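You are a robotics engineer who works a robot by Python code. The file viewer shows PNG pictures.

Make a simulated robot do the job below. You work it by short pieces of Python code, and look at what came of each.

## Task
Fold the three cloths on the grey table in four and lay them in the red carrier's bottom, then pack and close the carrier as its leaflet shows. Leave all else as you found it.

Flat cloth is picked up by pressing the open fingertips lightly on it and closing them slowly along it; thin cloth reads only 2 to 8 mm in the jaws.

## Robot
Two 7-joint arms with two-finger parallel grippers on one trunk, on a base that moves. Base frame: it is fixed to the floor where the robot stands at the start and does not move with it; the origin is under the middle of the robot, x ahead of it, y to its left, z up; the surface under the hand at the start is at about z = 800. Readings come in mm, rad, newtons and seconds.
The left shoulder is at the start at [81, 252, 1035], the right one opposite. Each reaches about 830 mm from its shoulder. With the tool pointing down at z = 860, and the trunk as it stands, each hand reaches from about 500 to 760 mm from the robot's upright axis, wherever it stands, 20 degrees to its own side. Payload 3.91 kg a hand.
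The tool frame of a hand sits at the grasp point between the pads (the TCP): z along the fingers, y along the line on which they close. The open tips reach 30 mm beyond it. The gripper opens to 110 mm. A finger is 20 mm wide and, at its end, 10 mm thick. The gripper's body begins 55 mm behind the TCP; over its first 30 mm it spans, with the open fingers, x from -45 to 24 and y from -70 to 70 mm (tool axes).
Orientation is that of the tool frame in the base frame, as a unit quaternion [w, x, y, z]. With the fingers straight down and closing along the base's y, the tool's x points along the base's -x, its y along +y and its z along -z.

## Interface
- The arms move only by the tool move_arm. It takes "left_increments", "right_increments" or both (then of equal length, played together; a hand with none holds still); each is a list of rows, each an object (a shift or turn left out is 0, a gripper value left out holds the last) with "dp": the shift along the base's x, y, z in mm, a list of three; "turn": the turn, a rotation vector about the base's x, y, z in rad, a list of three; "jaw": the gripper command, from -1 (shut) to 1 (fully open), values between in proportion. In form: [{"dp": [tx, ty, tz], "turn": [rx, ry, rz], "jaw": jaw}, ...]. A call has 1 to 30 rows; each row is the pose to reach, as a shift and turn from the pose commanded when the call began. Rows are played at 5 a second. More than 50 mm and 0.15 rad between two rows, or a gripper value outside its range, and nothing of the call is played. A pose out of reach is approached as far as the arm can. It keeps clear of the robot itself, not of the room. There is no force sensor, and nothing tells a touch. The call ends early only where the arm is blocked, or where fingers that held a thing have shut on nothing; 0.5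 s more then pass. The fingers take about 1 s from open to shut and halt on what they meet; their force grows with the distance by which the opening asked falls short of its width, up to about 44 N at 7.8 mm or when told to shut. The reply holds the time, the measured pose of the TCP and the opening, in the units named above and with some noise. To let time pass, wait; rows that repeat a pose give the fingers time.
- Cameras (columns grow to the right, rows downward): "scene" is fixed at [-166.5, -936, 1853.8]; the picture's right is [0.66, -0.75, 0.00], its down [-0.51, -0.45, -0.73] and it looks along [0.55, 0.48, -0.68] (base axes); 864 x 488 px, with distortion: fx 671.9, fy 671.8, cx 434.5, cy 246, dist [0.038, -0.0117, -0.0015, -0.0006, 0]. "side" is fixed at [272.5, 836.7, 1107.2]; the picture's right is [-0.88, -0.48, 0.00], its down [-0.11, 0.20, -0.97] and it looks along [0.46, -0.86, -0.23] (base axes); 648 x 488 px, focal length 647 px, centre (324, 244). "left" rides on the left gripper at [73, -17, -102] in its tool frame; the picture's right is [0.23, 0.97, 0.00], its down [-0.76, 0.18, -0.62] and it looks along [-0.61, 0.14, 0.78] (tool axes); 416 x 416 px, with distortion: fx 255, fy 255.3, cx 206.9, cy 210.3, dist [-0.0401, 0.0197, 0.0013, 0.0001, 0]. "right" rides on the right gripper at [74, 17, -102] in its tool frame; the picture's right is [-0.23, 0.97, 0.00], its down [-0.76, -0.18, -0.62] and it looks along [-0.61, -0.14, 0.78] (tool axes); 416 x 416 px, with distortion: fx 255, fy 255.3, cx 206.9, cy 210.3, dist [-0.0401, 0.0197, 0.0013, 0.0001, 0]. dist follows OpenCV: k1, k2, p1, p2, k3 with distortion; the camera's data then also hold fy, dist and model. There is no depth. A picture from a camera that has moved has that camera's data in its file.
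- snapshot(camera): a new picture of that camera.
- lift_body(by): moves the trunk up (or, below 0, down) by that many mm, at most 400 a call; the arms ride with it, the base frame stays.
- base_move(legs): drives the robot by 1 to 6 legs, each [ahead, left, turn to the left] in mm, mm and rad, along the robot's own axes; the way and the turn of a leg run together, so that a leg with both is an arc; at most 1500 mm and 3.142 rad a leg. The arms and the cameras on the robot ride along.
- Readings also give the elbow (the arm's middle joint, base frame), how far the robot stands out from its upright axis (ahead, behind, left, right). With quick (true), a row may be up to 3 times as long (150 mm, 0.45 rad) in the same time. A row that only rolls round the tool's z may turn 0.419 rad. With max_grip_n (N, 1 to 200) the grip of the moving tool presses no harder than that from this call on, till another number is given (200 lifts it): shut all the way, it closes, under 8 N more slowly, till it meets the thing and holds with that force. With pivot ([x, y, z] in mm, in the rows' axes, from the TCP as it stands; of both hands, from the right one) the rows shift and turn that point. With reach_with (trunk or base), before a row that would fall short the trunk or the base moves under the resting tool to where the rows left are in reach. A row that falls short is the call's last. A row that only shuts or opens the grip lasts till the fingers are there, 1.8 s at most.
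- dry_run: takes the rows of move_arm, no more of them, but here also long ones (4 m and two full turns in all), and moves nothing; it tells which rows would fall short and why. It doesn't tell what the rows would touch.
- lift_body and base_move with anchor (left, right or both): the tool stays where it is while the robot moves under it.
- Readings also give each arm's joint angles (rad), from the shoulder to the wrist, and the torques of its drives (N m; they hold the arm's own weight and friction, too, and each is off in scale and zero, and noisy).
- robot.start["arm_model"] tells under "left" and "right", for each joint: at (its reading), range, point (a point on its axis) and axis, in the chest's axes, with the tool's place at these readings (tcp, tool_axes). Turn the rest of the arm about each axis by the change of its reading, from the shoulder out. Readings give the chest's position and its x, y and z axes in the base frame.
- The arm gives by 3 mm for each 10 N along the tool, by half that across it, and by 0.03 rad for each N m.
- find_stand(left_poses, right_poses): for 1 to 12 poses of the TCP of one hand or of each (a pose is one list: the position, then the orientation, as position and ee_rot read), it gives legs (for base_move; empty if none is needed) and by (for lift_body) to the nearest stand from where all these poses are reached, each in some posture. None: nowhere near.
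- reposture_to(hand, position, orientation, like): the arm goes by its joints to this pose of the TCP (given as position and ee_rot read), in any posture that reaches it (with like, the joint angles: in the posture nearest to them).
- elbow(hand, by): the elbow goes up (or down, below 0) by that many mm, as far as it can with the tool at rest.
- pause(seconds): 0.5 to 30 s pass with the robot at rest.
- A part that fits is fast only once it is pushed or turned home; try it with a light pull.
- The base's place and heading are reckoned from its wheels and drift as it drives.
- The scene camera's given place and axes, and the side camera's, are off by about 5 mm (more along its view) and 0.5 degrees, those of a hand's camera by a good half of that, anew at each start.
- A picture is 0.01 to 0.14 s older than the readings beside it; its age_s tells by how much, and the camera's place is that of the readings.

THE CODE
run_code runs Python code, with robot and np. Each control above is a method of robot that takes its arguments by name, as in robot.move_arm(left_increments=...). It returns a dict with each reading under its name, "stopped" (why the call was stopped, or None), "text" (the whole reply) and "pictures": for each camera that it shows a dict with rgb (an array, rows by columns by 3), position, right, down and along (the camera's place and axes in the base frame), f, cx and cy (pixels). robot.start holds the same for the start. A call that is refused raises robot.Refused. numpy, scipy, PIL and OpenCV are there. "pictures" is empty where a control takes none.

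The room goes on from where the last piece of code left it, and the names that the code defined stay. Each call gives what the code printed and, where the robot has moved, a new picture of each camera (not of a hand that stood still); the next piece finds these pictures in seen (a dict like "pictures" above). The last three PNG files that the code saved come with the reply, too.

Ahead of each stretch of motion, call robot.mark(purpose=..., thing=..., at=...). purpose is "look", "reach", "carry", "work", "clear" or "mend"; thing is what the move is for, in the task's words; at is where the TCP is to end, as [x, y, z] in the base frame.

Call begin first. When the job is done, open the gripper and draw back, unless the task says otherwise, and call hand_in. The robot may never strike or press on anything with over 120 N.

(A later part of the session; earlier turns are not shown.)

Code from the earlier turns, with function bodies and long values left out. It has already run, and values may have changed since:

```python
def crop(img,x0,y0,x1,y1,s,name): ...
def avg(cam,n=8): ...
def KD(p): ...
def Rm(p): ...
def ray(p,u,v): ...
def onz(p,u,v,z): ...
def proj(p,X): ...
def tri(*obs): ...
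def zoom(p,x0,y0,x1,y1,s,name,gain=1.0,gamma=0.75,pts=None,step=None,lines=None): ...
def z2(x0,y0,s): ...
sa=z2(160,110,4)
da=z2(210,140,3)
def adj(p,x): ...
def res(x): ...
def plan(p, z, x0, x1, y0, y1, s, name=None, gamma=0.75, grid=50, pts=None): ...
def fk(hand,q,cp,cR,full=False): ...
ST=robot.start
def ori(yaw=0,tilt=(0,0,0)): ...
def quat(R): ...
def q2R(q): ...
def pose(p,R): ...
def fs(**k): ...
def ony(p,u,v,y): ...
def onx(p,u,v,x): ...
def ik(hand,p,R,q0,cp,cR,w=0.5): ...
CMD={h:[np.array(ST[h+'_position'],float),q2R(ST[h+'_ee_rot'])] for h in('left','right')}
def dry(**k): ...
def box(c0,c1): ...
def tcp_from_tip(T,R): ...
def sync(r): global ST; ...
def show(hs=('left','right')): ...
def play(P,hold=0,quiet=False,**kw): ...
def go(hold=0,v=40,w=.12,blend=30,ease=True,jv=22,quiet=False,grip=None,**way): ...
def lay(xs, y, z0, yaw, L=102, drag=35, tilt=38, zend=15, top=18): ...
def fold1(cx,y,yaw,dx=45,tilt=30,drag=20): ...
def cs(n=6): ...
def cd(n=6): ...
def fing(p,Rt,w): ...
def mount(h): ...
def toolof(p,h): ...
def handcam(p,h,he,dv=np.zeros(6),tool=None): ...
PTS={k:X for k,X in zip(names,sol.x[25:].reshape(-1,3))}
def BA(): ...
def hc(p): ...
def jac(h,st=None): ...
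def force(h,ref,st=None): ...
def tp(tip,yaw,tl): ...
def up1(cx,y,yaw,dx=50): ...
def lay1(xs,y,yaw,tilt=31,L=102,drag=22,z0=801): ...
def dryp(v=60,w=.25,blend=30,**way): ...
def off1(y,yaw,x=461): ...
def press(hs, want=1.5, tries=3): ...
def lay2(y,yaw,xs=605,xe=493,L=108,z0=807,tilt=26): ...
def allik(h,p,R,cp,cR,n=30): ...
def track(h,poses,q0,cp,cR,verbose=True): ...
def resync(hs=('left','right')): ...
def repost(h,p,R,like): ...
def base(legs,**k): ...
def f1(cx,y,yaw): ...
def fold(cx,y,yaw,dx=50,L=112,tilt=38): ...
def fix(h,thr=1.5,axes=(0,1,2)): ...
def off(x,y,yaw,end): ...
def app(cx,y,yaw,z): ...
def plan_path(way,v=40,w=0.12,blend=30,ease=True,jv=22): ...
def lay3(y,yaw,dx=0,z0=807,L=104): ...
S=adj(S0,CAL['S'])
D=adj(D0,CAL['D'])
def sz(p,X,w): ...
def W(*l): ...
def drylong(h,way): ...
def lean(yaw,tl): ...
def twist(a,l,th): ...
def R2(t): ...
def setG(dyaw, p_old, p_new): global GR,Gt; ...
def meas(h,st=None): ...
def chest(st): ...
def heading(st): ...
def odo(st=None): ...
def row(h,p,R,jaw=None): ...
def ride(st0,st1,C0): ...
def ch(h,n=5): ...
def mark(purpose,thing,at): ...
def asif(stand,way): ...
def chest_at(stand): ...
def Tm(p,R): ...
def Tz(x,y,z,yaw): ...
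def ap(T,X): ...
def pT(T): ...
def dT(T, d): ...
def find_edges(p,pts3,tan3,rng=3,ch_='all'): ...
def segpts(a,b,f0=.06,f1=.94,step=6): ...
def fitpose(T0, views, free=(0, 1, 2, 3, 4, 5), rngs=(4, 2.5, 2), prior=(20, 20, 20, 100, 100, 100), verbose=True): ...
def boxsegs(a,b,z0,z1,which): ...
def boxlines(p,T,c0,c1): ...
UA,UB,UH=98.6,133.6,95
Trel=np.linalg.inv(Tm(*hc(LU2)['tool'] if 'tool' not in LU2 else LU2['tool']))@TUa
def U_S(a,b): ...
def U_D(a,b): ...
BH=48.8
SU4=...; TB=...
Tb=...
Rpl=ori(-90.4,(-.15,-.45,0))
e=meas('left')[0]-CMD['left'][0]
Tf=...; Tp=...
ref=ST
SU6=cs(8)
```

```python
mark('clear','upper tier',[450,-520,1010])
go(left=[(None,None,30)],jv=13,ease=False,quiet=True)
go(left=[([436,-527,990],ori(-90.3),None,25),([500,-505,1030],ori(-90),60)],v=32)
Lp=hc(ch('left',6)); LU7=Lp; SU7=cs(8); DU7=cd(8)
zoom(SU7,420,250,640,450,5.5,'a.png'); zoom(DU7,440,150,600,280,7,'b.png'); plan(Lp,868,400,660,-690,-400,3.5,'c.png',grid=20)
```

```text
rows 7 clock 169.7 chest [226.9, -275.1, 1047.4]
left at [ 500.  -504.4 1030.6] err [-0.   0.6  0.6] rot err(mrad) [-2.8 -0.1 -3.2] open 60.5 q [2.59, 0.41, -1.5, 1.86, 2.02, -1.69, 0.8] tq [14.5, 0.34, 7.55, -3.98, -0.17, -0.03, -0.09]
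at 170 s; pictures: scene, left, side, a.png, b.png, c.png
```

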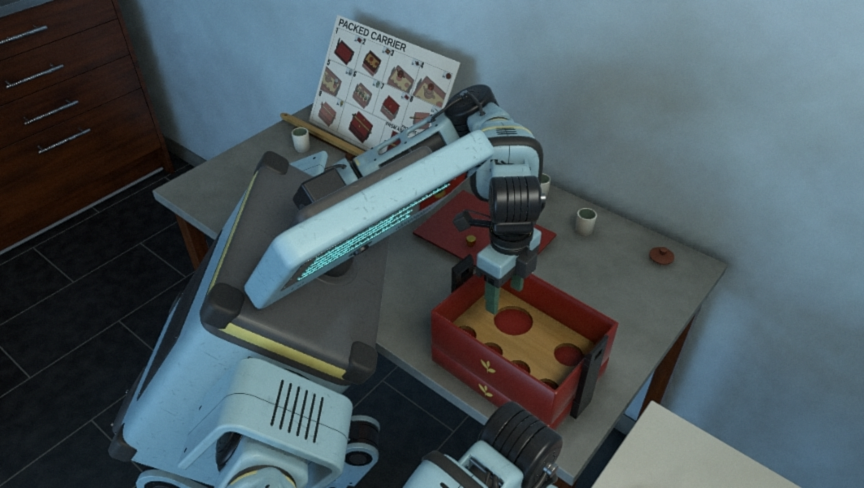

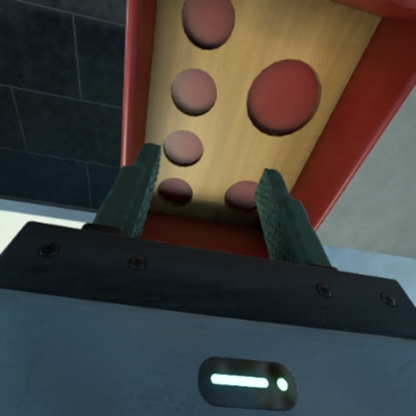

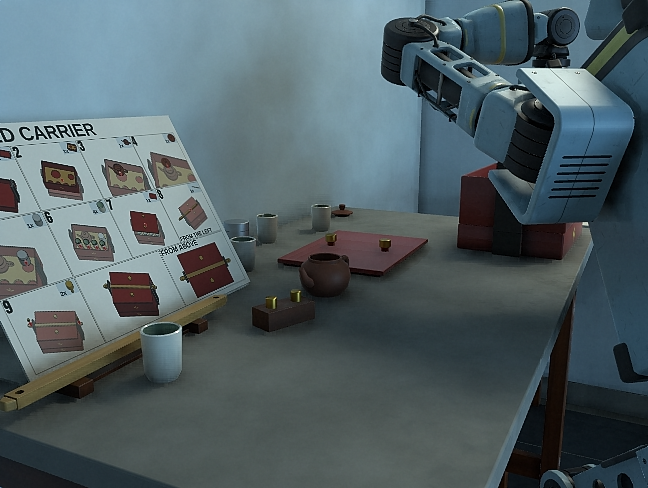

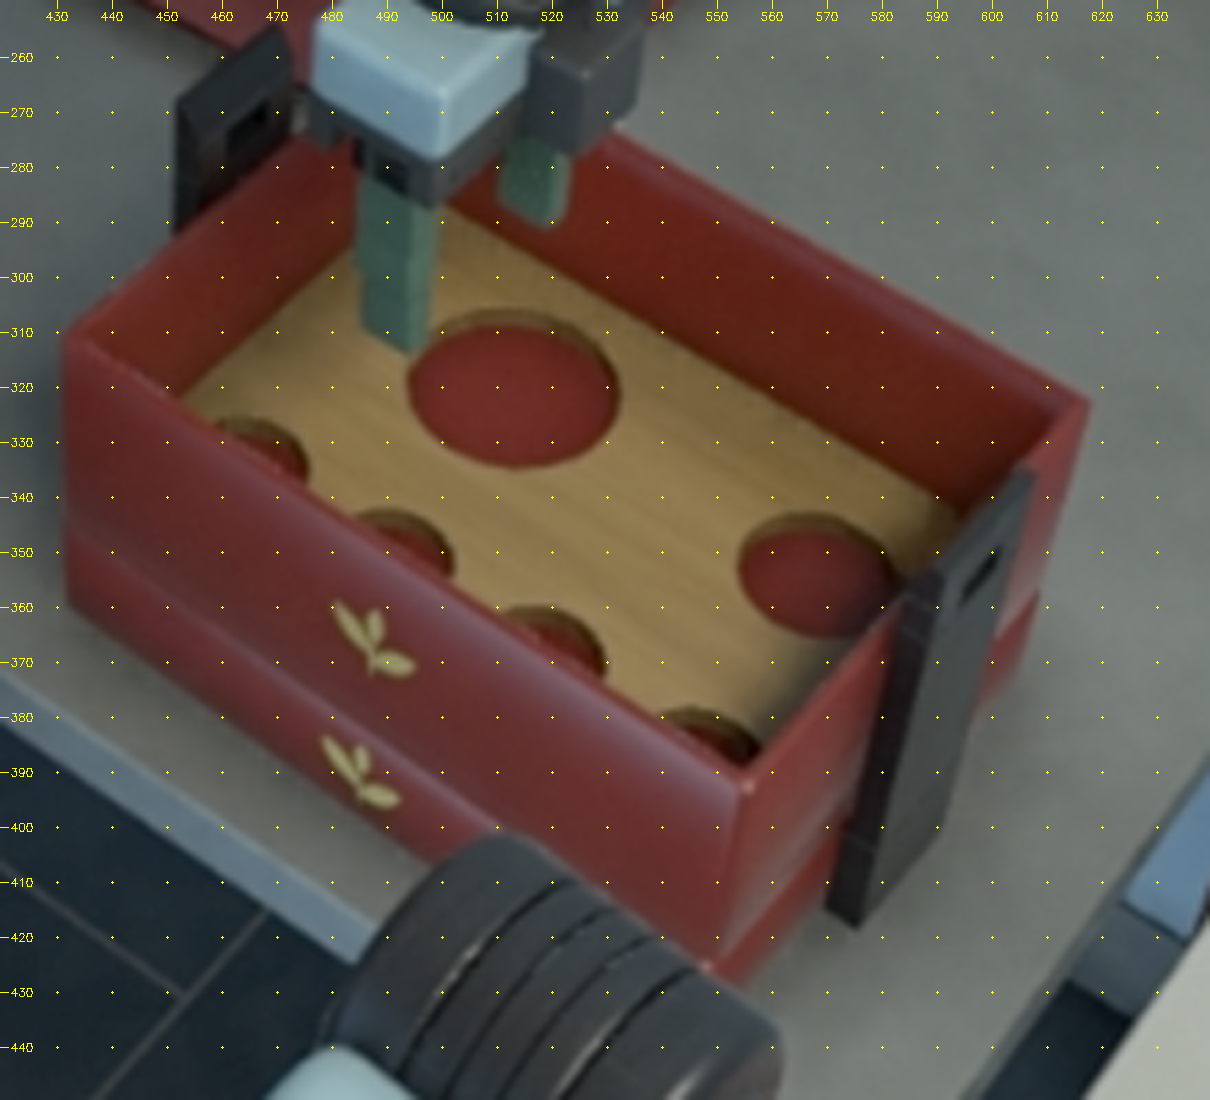

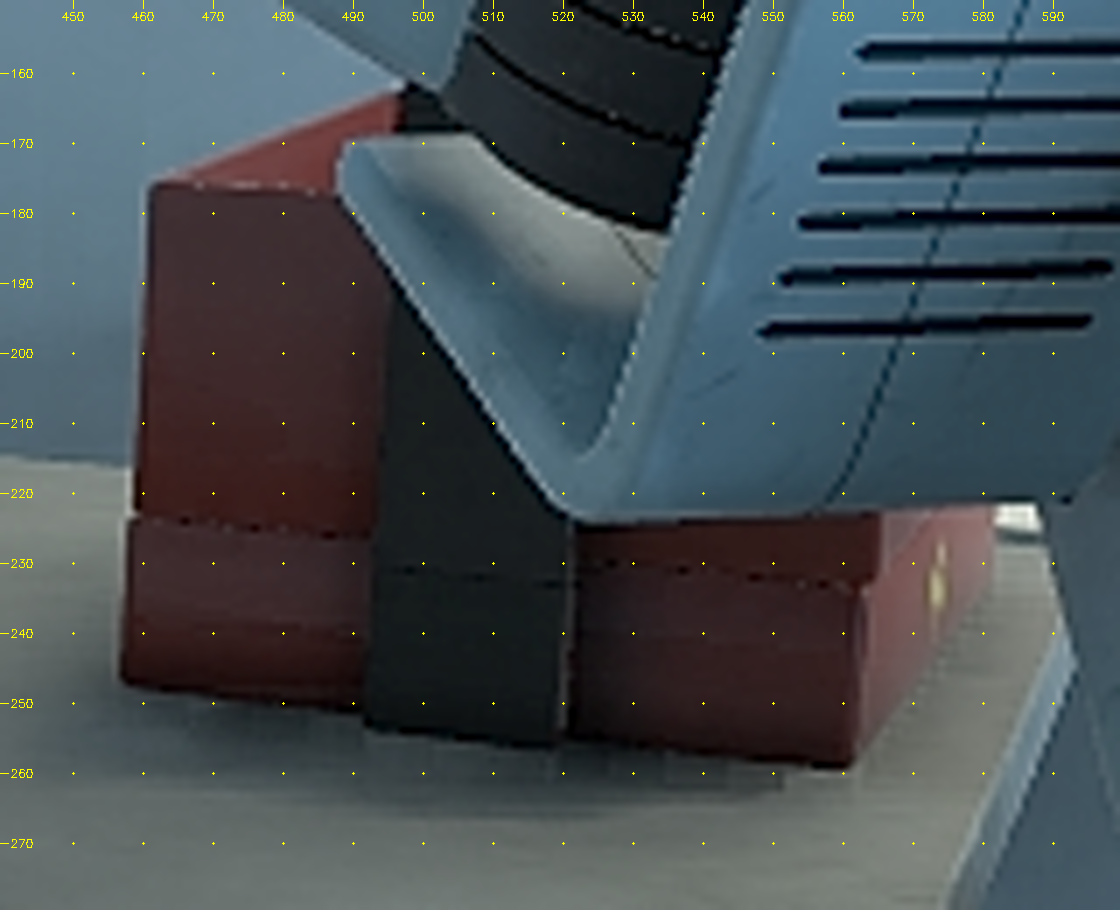

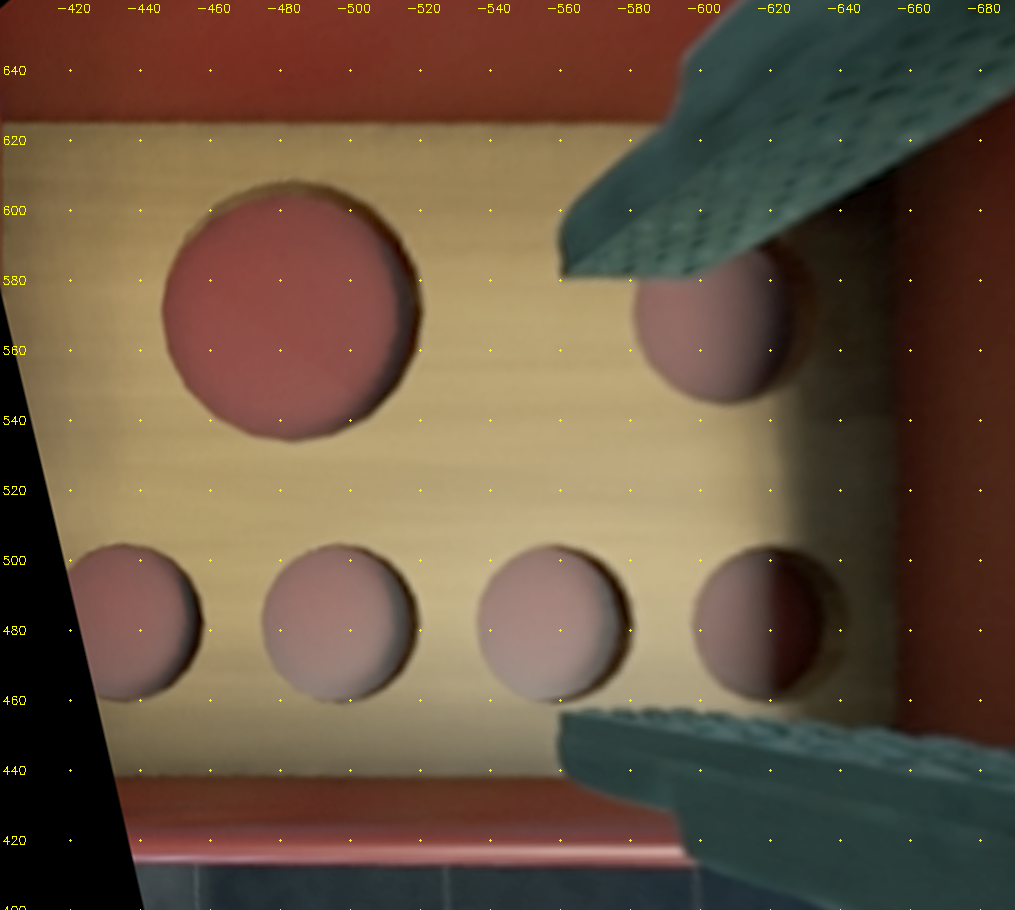

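```python
HOLE={'c1':(482,-435.3),'c2':(482,-497),'c3':(481.8,-558.6),'c4':(481.7,-620),'pot':(571,-483.5),'caddy':(570.7,-607.5)}
sp,e=tri((S,*sa(871,273)),(D,*da(275,385))); print('spout',sp,e,np.degrees(np.arctan2(sp[1]-PTS['pot rim'][1],sp[0]-PTS['pot rim'][0])))
print('belly',sz(D,PTS['pot rim'],(423-270)/3),sz(S,PTS['pot rim'],(1000-872)/4))
w=[([660,-430,1020],ori(-82),80),([735,-200,975],ori(-70),104),([725,-14,935],ori(-62),104)]
if dryp(v=40,left=w+[([725,-11.5,850],ori(-62)),([725,-40,930],ori(-62)),([690,-380,1035],ori(-50)),([571,-483.5,1030],ori(-45)),([571,-483.5,908],ori(-45))]):
    mark('reach','teapot',[725,-11.5,850])
    go(left=w,v=42,blend=60)
    Lp=hc(ch('left',6)); LP1=Lp
    plan(Lp,857.5,630,830,-110,110,4,'a.png',grid=20); plan(Lp,830,630,830,-110,110,4,'b.png',grid=20)
```

```text
spout [731.4  47.2 852.9] [0.1, 0.1] 83.52730091075067
belly 78.00285825866877 76.96394939394793
dry 30 every row is in reach
rows 16 clock 173.4 chest [226.9, -275.1, 1046.9]
left at [724.3 -13.5 935.2] err [-0.7  0.5  0.2] rot err(mrad) [-4.5  0.3 -4.7] open 104.4 q [2.07, 2.32, -1.21, 2.3, 1.82, -1.74, -0.18] tq [-4.37, 1.24, 7.16, -2.27, -0.25, -0.04, -0.06]
at 173 s; pictures: scene, left, side, a.png, b.png
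```

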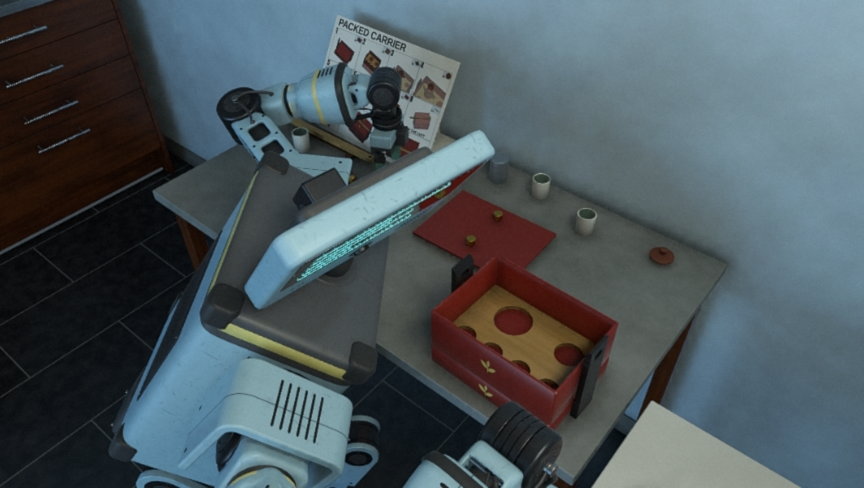

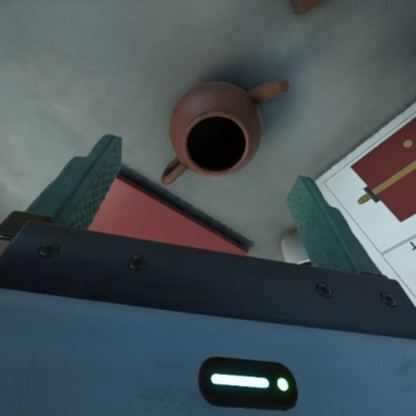

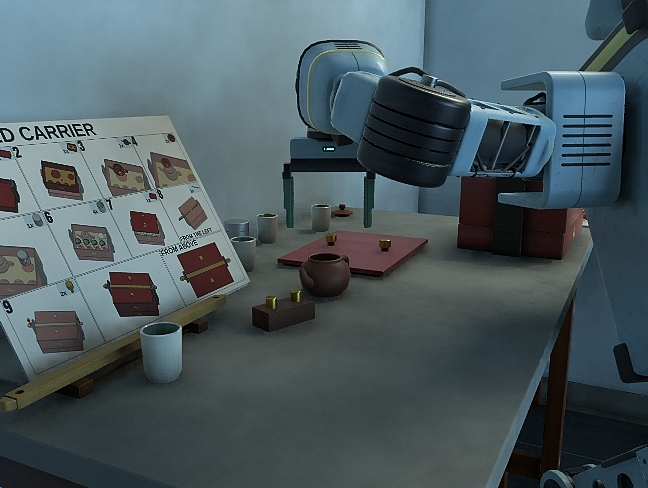

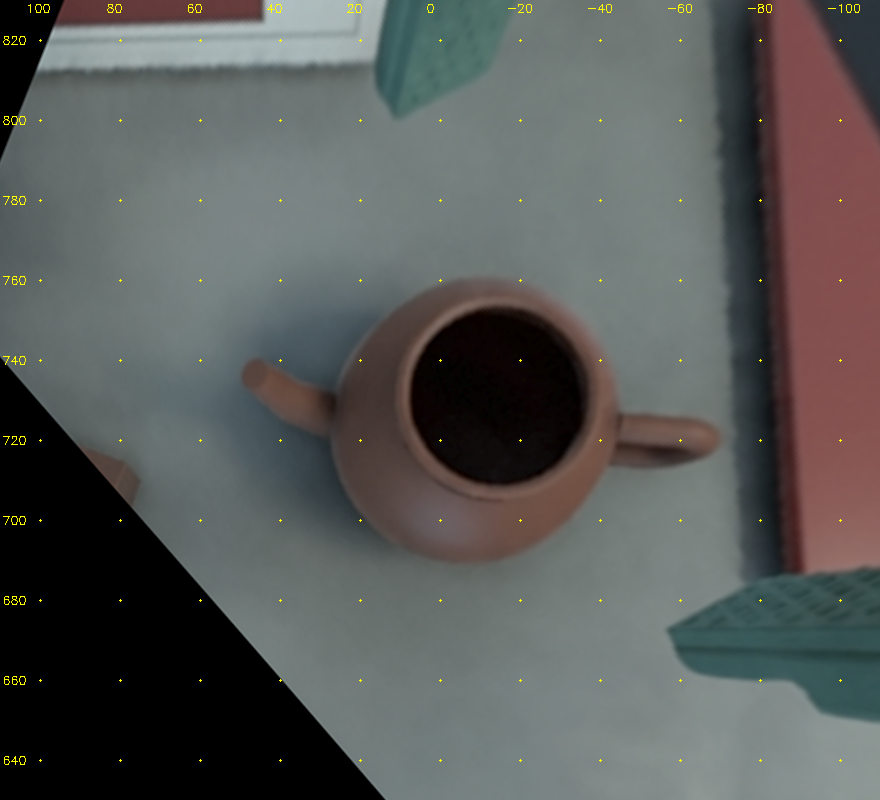

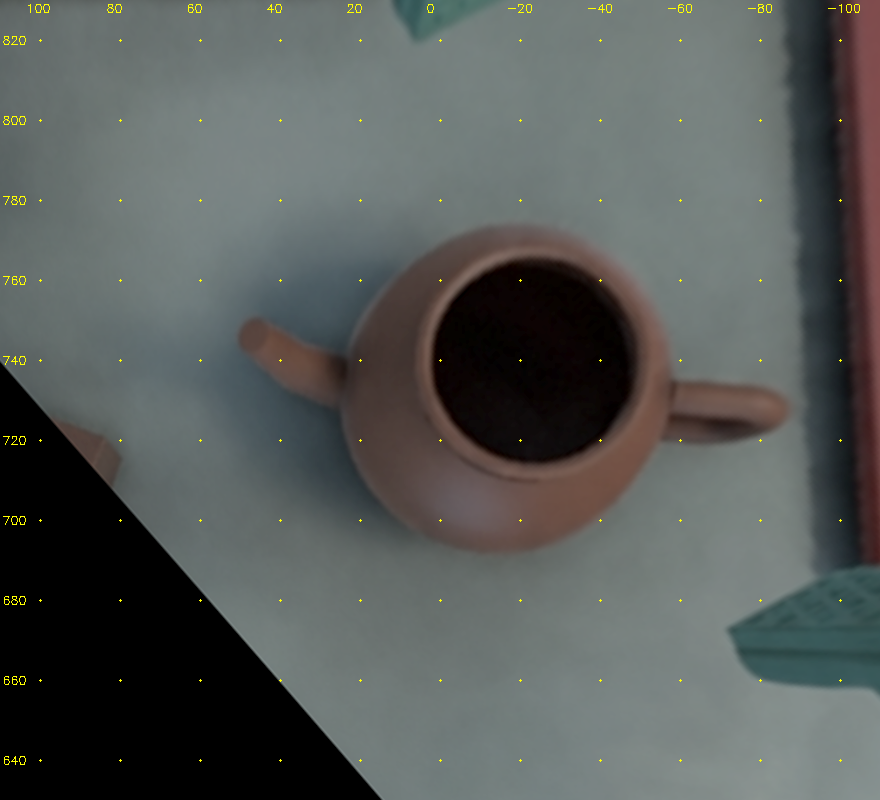

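```python
pp=np.array([730.8,-14.8])
go(left=[([*pp,895],ori(-51.5),100,22),([*pp,848],None,100,16)],quiet=True); ref=ST; show(['left'])
go(left=[(None,None,0)],jv=200,grip=22,hold=2)
Lp=hc(ch('left',6)); LP2=Lp
plan(Lp,857.5,630,830,-110,110,4,'a.png',grid=20,pts=[Lp['tool'][0]])
```

```text
left at [730.8 -14.8 847.9] err [ 0.  -0.  -0.1] rot err(mrad) [-1.8  0.8 -6.2] open 101.3 q [2.06, 2.32, -1.53, 2.32, 1.6, -1.5, -0.01] tq [-5.34, 1.22, 7.39, -0.59, -0.11, 0.02, -0.1]
rows 3 clock 176.8 chest [226.8, -275.0, 1047.7]
left at [730.9 -14.8 847.9] err [ 0.1 -0.  -0.1] rot err(mrad) [-2.8  3.5  0.1] open 78.9 q [2.06, 2.32, -1.53, 2.32, 1.6, -1.5, -0.0] tq [-4.55, 1.83, 7.09, -1.26, -0.17, 0.06, -0.17]
at 177 s; pictures: scene, left, side, a.png
```

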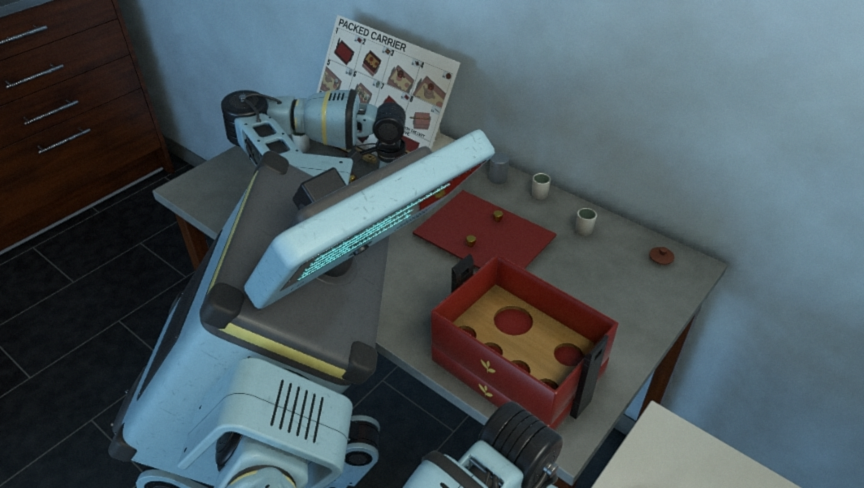

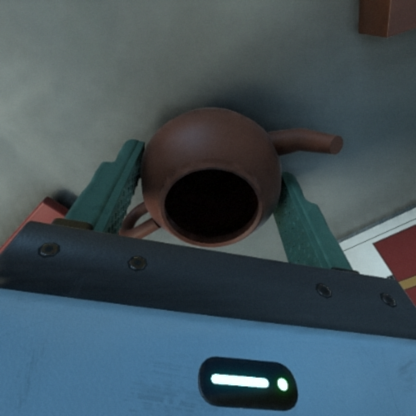

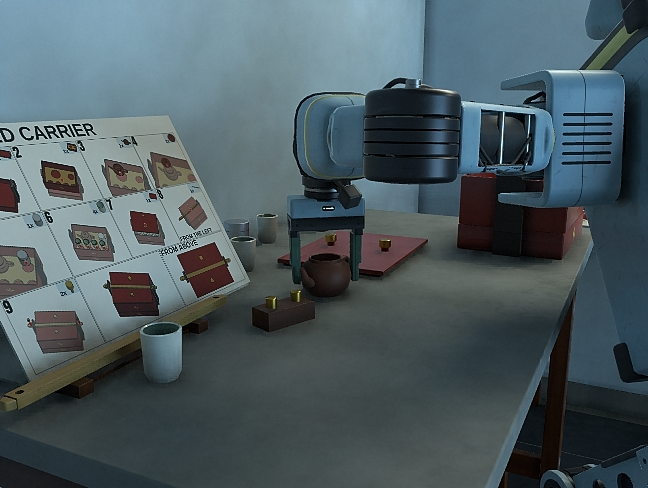

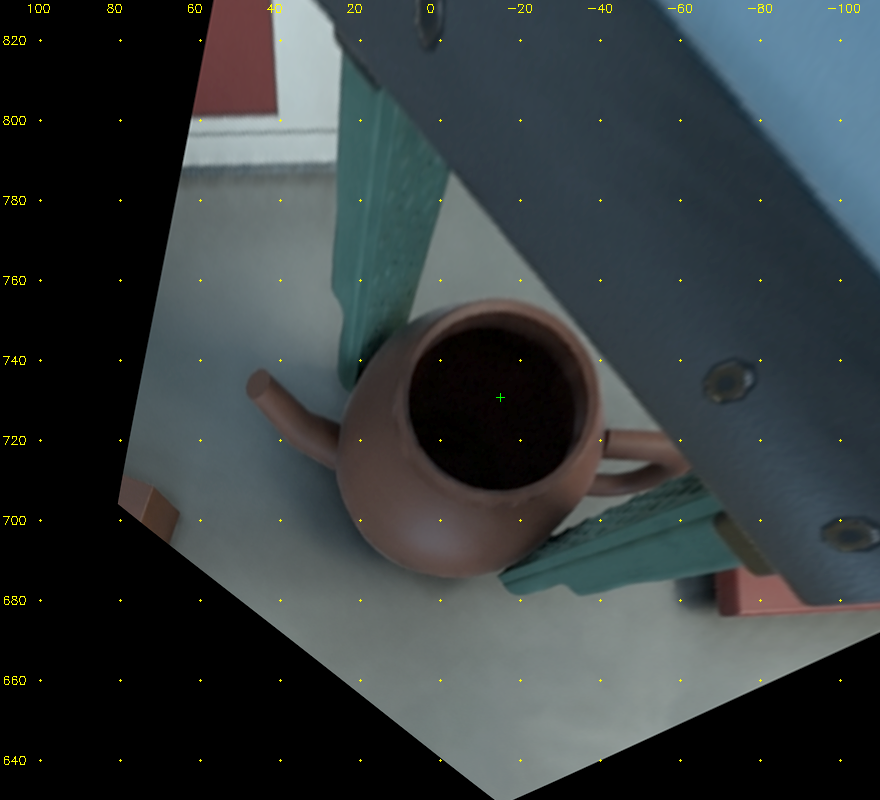

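```python
mark('carry','teapot',[571,-483.5,906])
go(left=[([730.8,-16,880],None,None,14),([720,-120,960],ori(-50)),([680,-370,1018],ori(-47)),([620,-465,1018],ori(-45)),([571.5,-483.5,1003],ori(-45),None,25)],v=38,blend=50)
Lp=hc(ch('left',6)); LP3=Lp
print(np.abs(LP3['f32'][110:240,150:280]-LP2['f32'][110:240,150:280]).mean())
plan(Lp,868,420,660,-660,-380,3.5,'a.png',grid=20,pts=list(HOLE.values())); plan(Lp,Lp['tool'][0][2]+9.6,480,680,-590,-380,4,'b.png',grid=20,pts=[Lp['tool'][0]])
```

```text
rows 19 clock 181.2 chest [226.9, -275.2, 1046.2]
left at [ 572.  -483.5 1002.9] err [ 0.5 -0.  -0.1] rot err(mrad) [ 4.5  0.4 -0.6] open 78.2 q [2.47, 0.59, -1.46, 1.9, 1.92, -1.76, 1.46] tq [14.69, 0.34, 8.29, -3.18, -0.11, 0.03, -0.16]
10.011633793556872
at 181 s; pictures: scene, left, side, a.png, b.png
```

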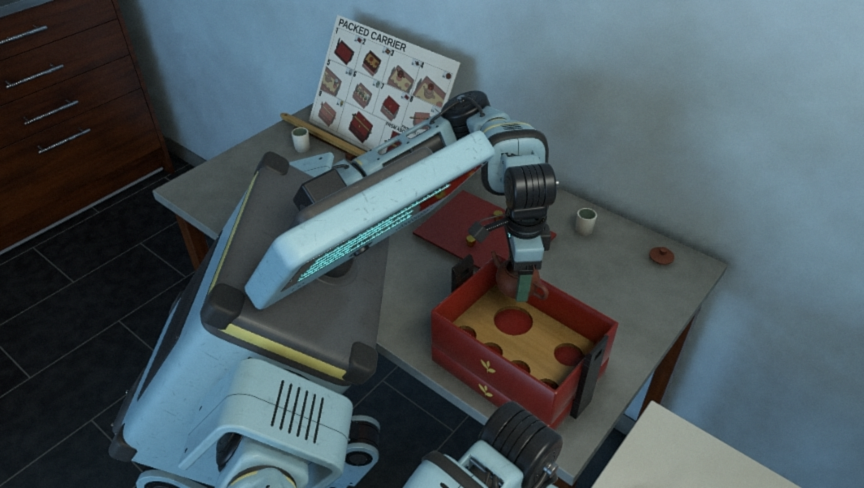

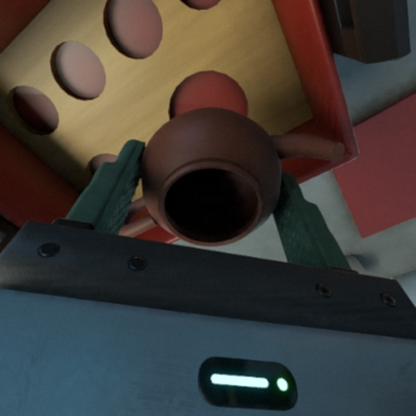

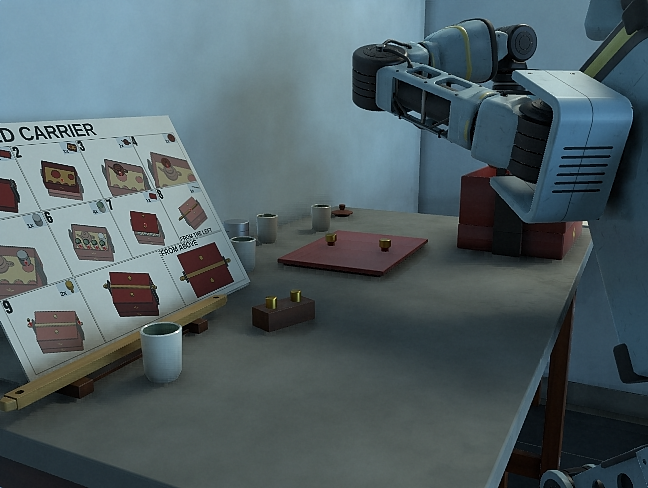

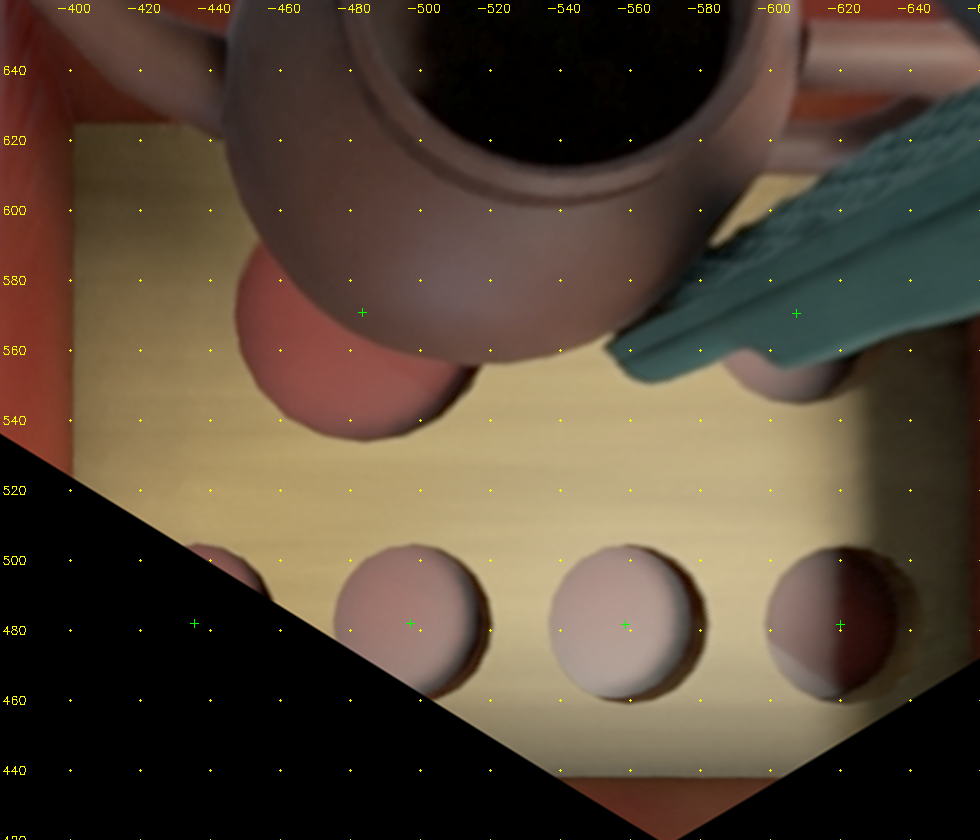

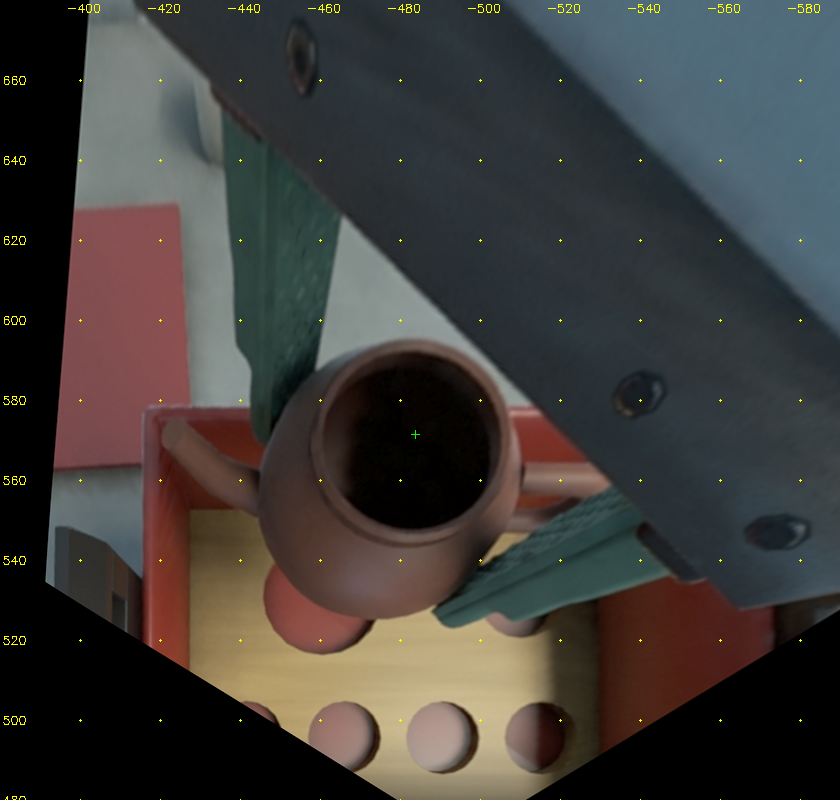

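```python
def setdown(h,xy,zexp,R=None,above=6,give=.9,v=18,maxx=6,step=2.0):
    go(quiet=True,blend=8,**{h:[([*xy,zexp+above],R,None,v),([*xy,zexp-1.2],R,None,4)]})
    for i in range(4):
        e=meas(h)[0]-CMD[h][0]; print('z',round(meas(h)[0][2],1),'err',e)
        if e[2]>give or CMD[h][0][2]<zexp-maxx: break
        go(quiet=True,**{h:[(CMD[h][0]-[0,0,step],None)]})
    show([h])
setdown('left',(572,-484.7),905.5)
Lp=hc(ch('left',5)); LP4=Lp; zoom(cs(5),420,250,640,450,5.5,'a.png')
```

```text
z 904.6 err [0.2 0.3 0.3]
z 904.5 err [0.2 0.4 2.2]
left at [ 572.2 -484.3  904.5] err [0.2 0.4 2.2] rot err(mrad) [ 0.7  1.9 -0.6] open 78.2 q [2.31, 0.62, -1.56, 2.01, 1.73, -1.61, 1.49] tq [12.22, -0.03, 6.78, -1.35, -0.33, 0.16, -0.13]
at 183 s; pictures: scene, left, side, a.png
```

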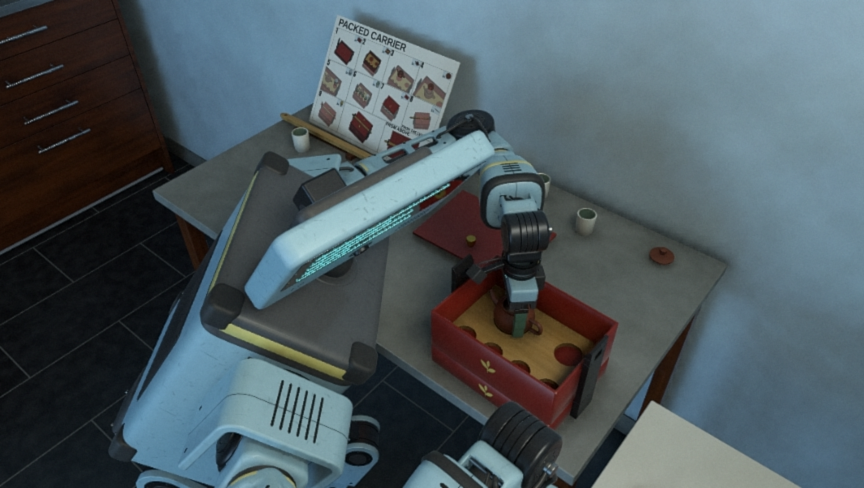

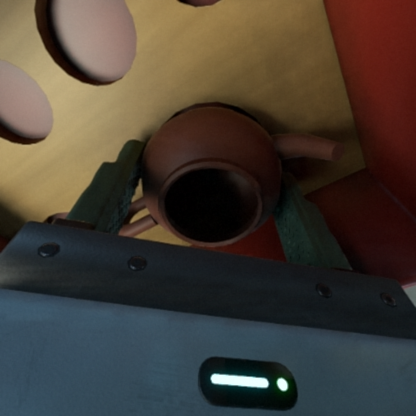

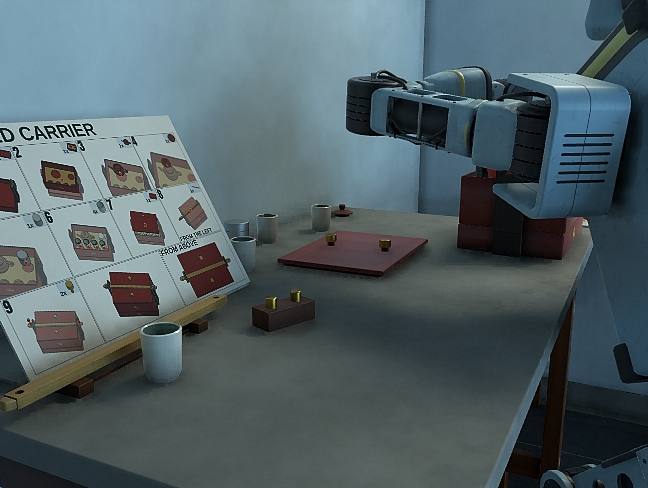

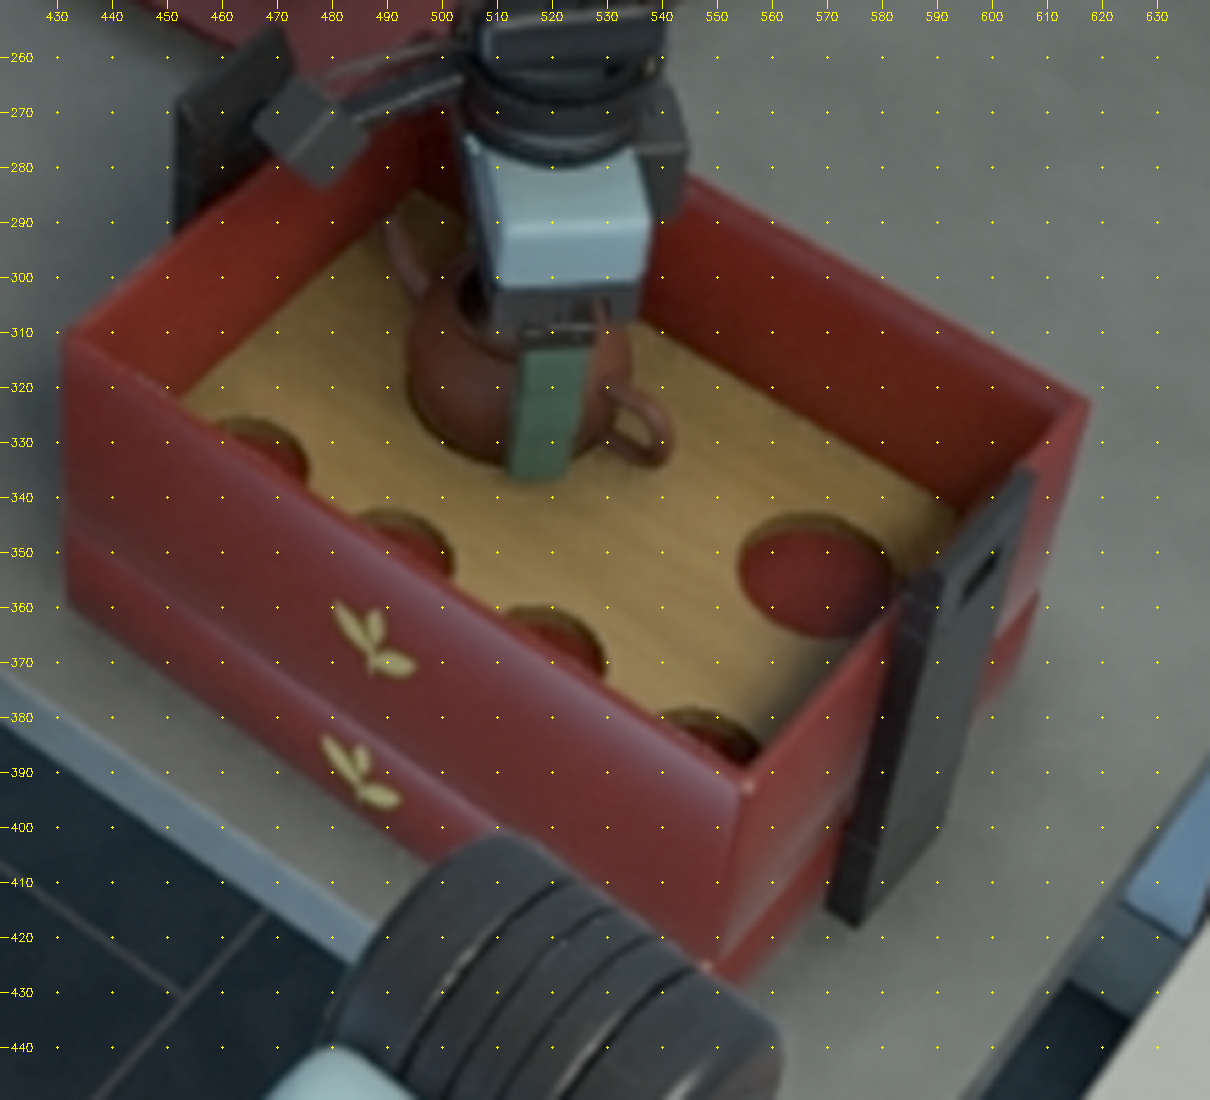

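```python
zoom(D,322,195,362,225,24,'a.png',step=5)
Rk=lean(-41,30); kn=PTS['potlid knob']
def corner_tcp(c,R): return np.array(c,float)-R@np.array([10,0,30.])
cg=np.r_[kn[:2]-2.5*np.array([np.cos(np.radians(-41)),np.sin(np.radians(-41))]),818.5]
tg=corner_tcp(cg,Rk); print(tg)
w=[([572,-484.5,995],ori(-45),None,25),([700,-505,1000],lean(-43,10),50),(tg+[-25,22,75],Rk,36)]
Rk2=lean(-10,30)
if dryp(v=40,left=w+[(tg,Rk),(tg+[-20,15,60],Rk),([700,-500,1010],lean(-20,30)),([552,-481,1000],Rk2),([552,-481,958],Rk2)]):
    mark('clear','teapot',[572,-484.5,995])
    go(left=[(None,None,88)],jv=200,quiet=True)
    mark('reach','teapot lid',tg)
    go(left=w,v=40,blend=40)
    Lp=hc(ch('left',6)); LK1=Lp
    plan(Lp,828.7,930,1040,-650,-530,7,'b.png',grid=10,pts=[kn]); zoom(cs(4),480,250,720,400,5,'c.png')
```

```text
[ 979.9 -585.4  849.5]
dry 30 every row is in reach
rows 15 clock 187.7 chest [226.9, -275.2, 1045.9]
left at [ 954.9 -563.   925. ] err [0.1 0.4 0.5] rot err(mrad) [ 0.9  3.  -4.2] open 35.0 q [2.25, 0.66, -1.56, 1.01, 1.33, -1.21, 0.56] tq [18.88, 0.03, 7.15, -1.15, -0.45, 0.55, -0.18]
at 188 s; pictures: scene, left, side, a.png, b.png, c.png
```

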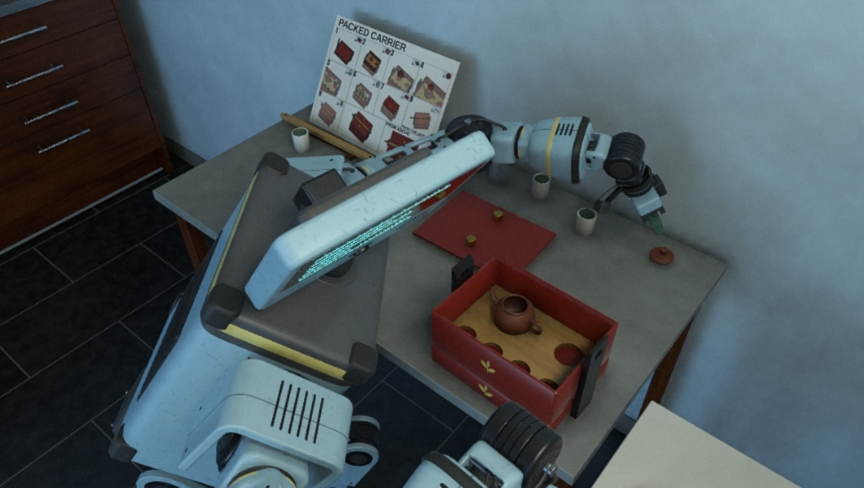

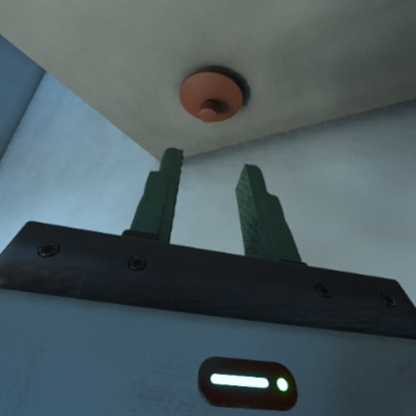

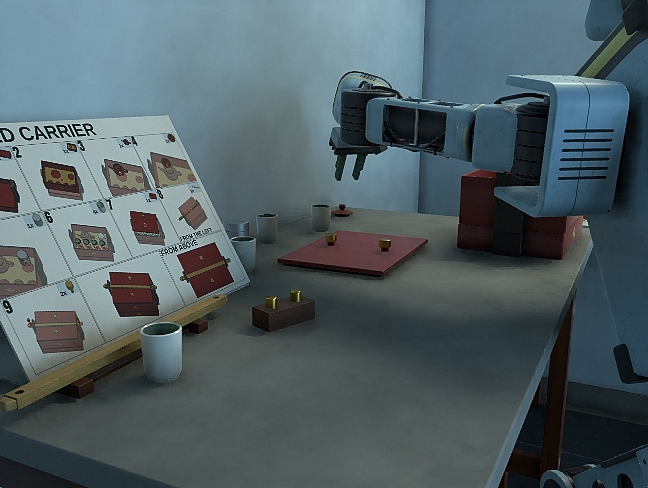

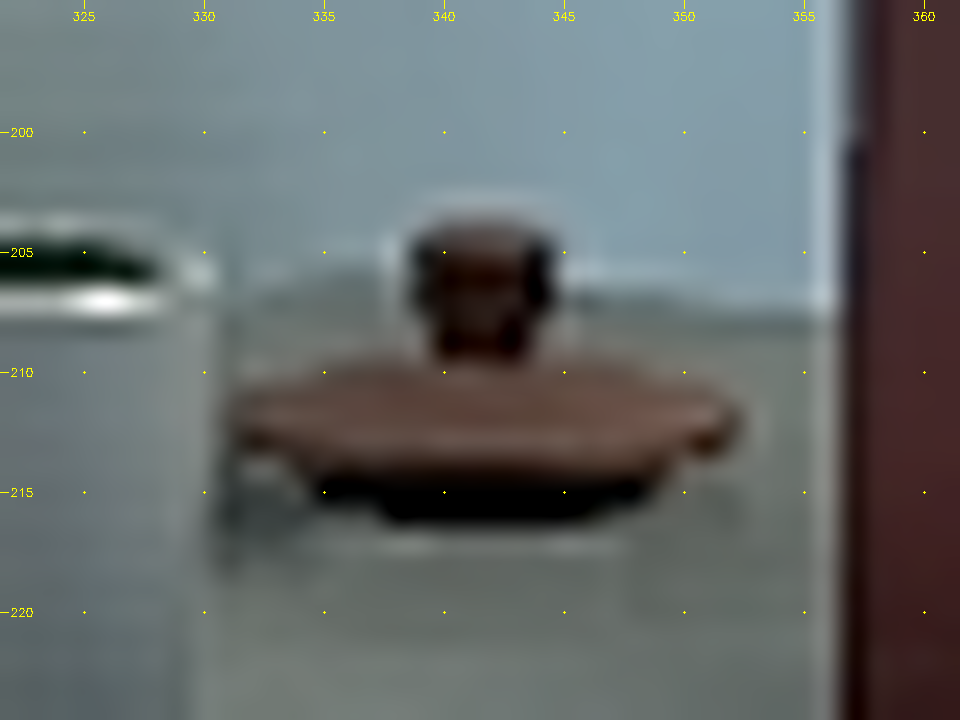

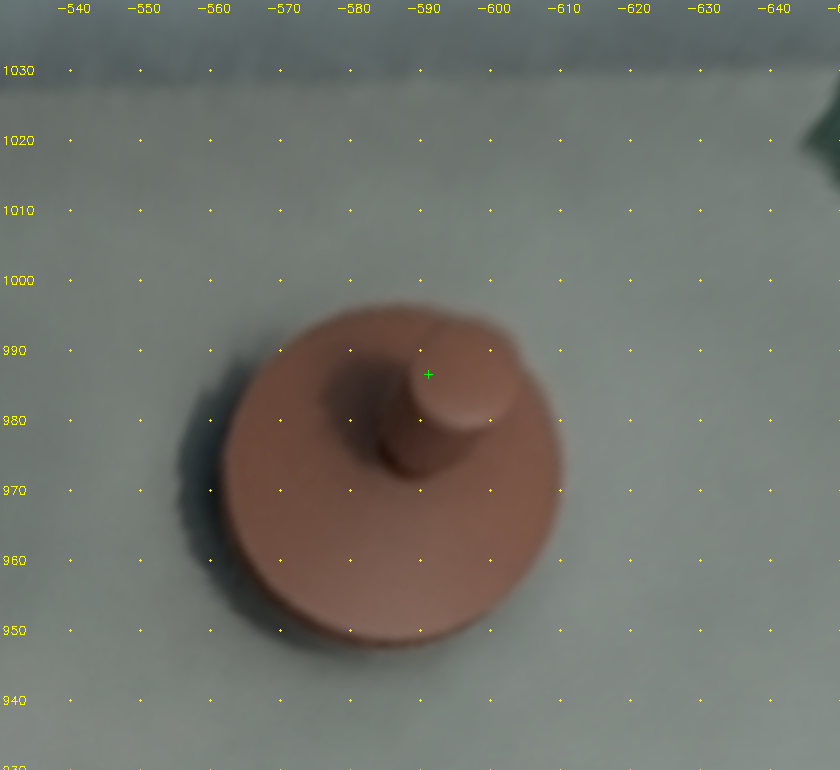

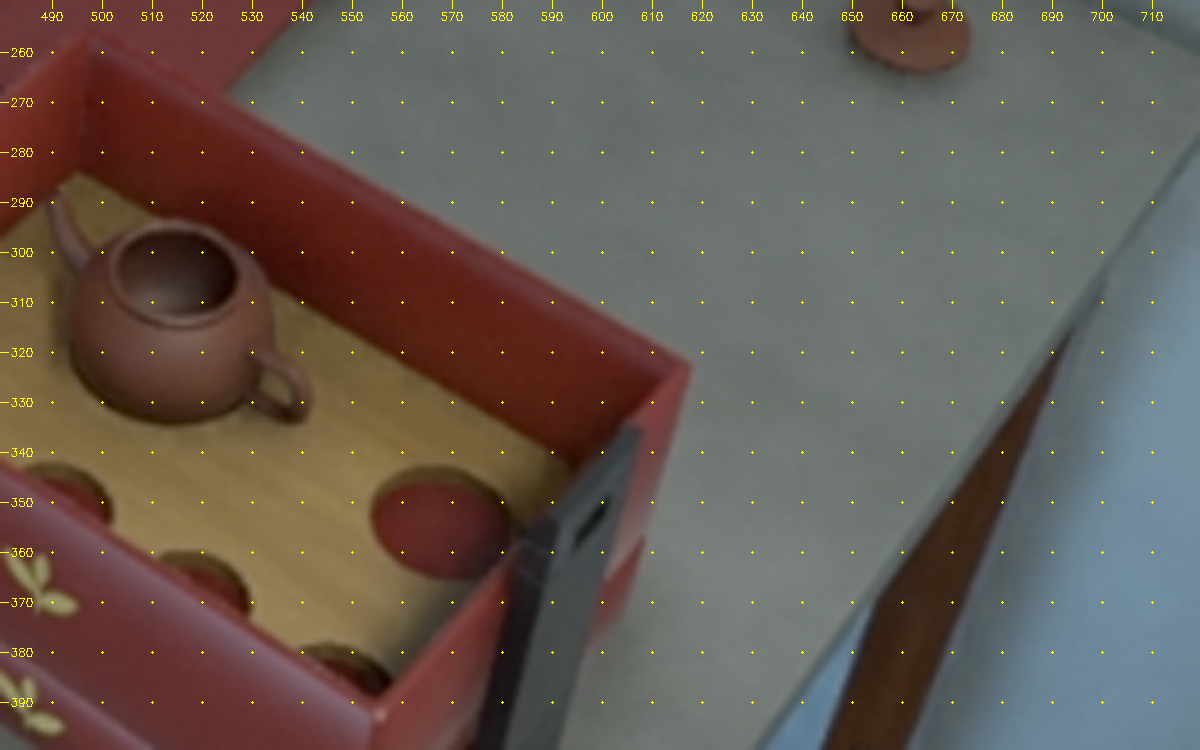

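```python
def rez(p,xy,z0,z1):
    o=np.array(p['position']); X=np.r_[xy,z0]; return o+(X-o)*(z1-o[2])/(z0-o[2])
print(rez(LK1,(972.2,-586),828.7,809.5),rez(LK1,(987,-596.5),828.7,828.7))
k2=np.array([986.3,-596.2]); u=np.array([np.cos(np.radians(-41)),np.sin(np.radians(-41))])
cg=np.r_[k2-3*u,817.5]; tg=corner_tcp(cg,Rk)
go(left=[(tg+[-6,5,22],Rk,34,22),(tg,Rk,34,9)],blend=10)
Lp=hc(ch('left',5)); LK2=Lp; zoom(Lp,130,90,290,230,6,'a.png',lines=[proj(Lp,e) for e in fing(*Lp['tool'],35)]); zoom(cd(5),315,165,375,225,14,'b.png',step=5)
plan(Lp,828.7,930,1040,-650,-530,7,'c.png',grid=10,pts=[k2])
```

```text
[ 987.4 -597.   809.5] [ 987.  -596.5  828.7]
rows 7 clock 189.7 chest [226.9, -275.2, 1045.9]
left at [ 979.1 -590.   848.4] err [-0.1  0.1 -0.1] rot err(mrad) [ 0.4  3.2 -2.4] open 35.0 q [2.11, 0.5, -1.52, 0.68, 1.33, -1.06, 0.41] tq [21.42, 0.11, 5.57, -1.09, -0.37, 0.41, -0.08]
at 190 s; pictures: scene, left, side, a.png, b.png, c.png
```

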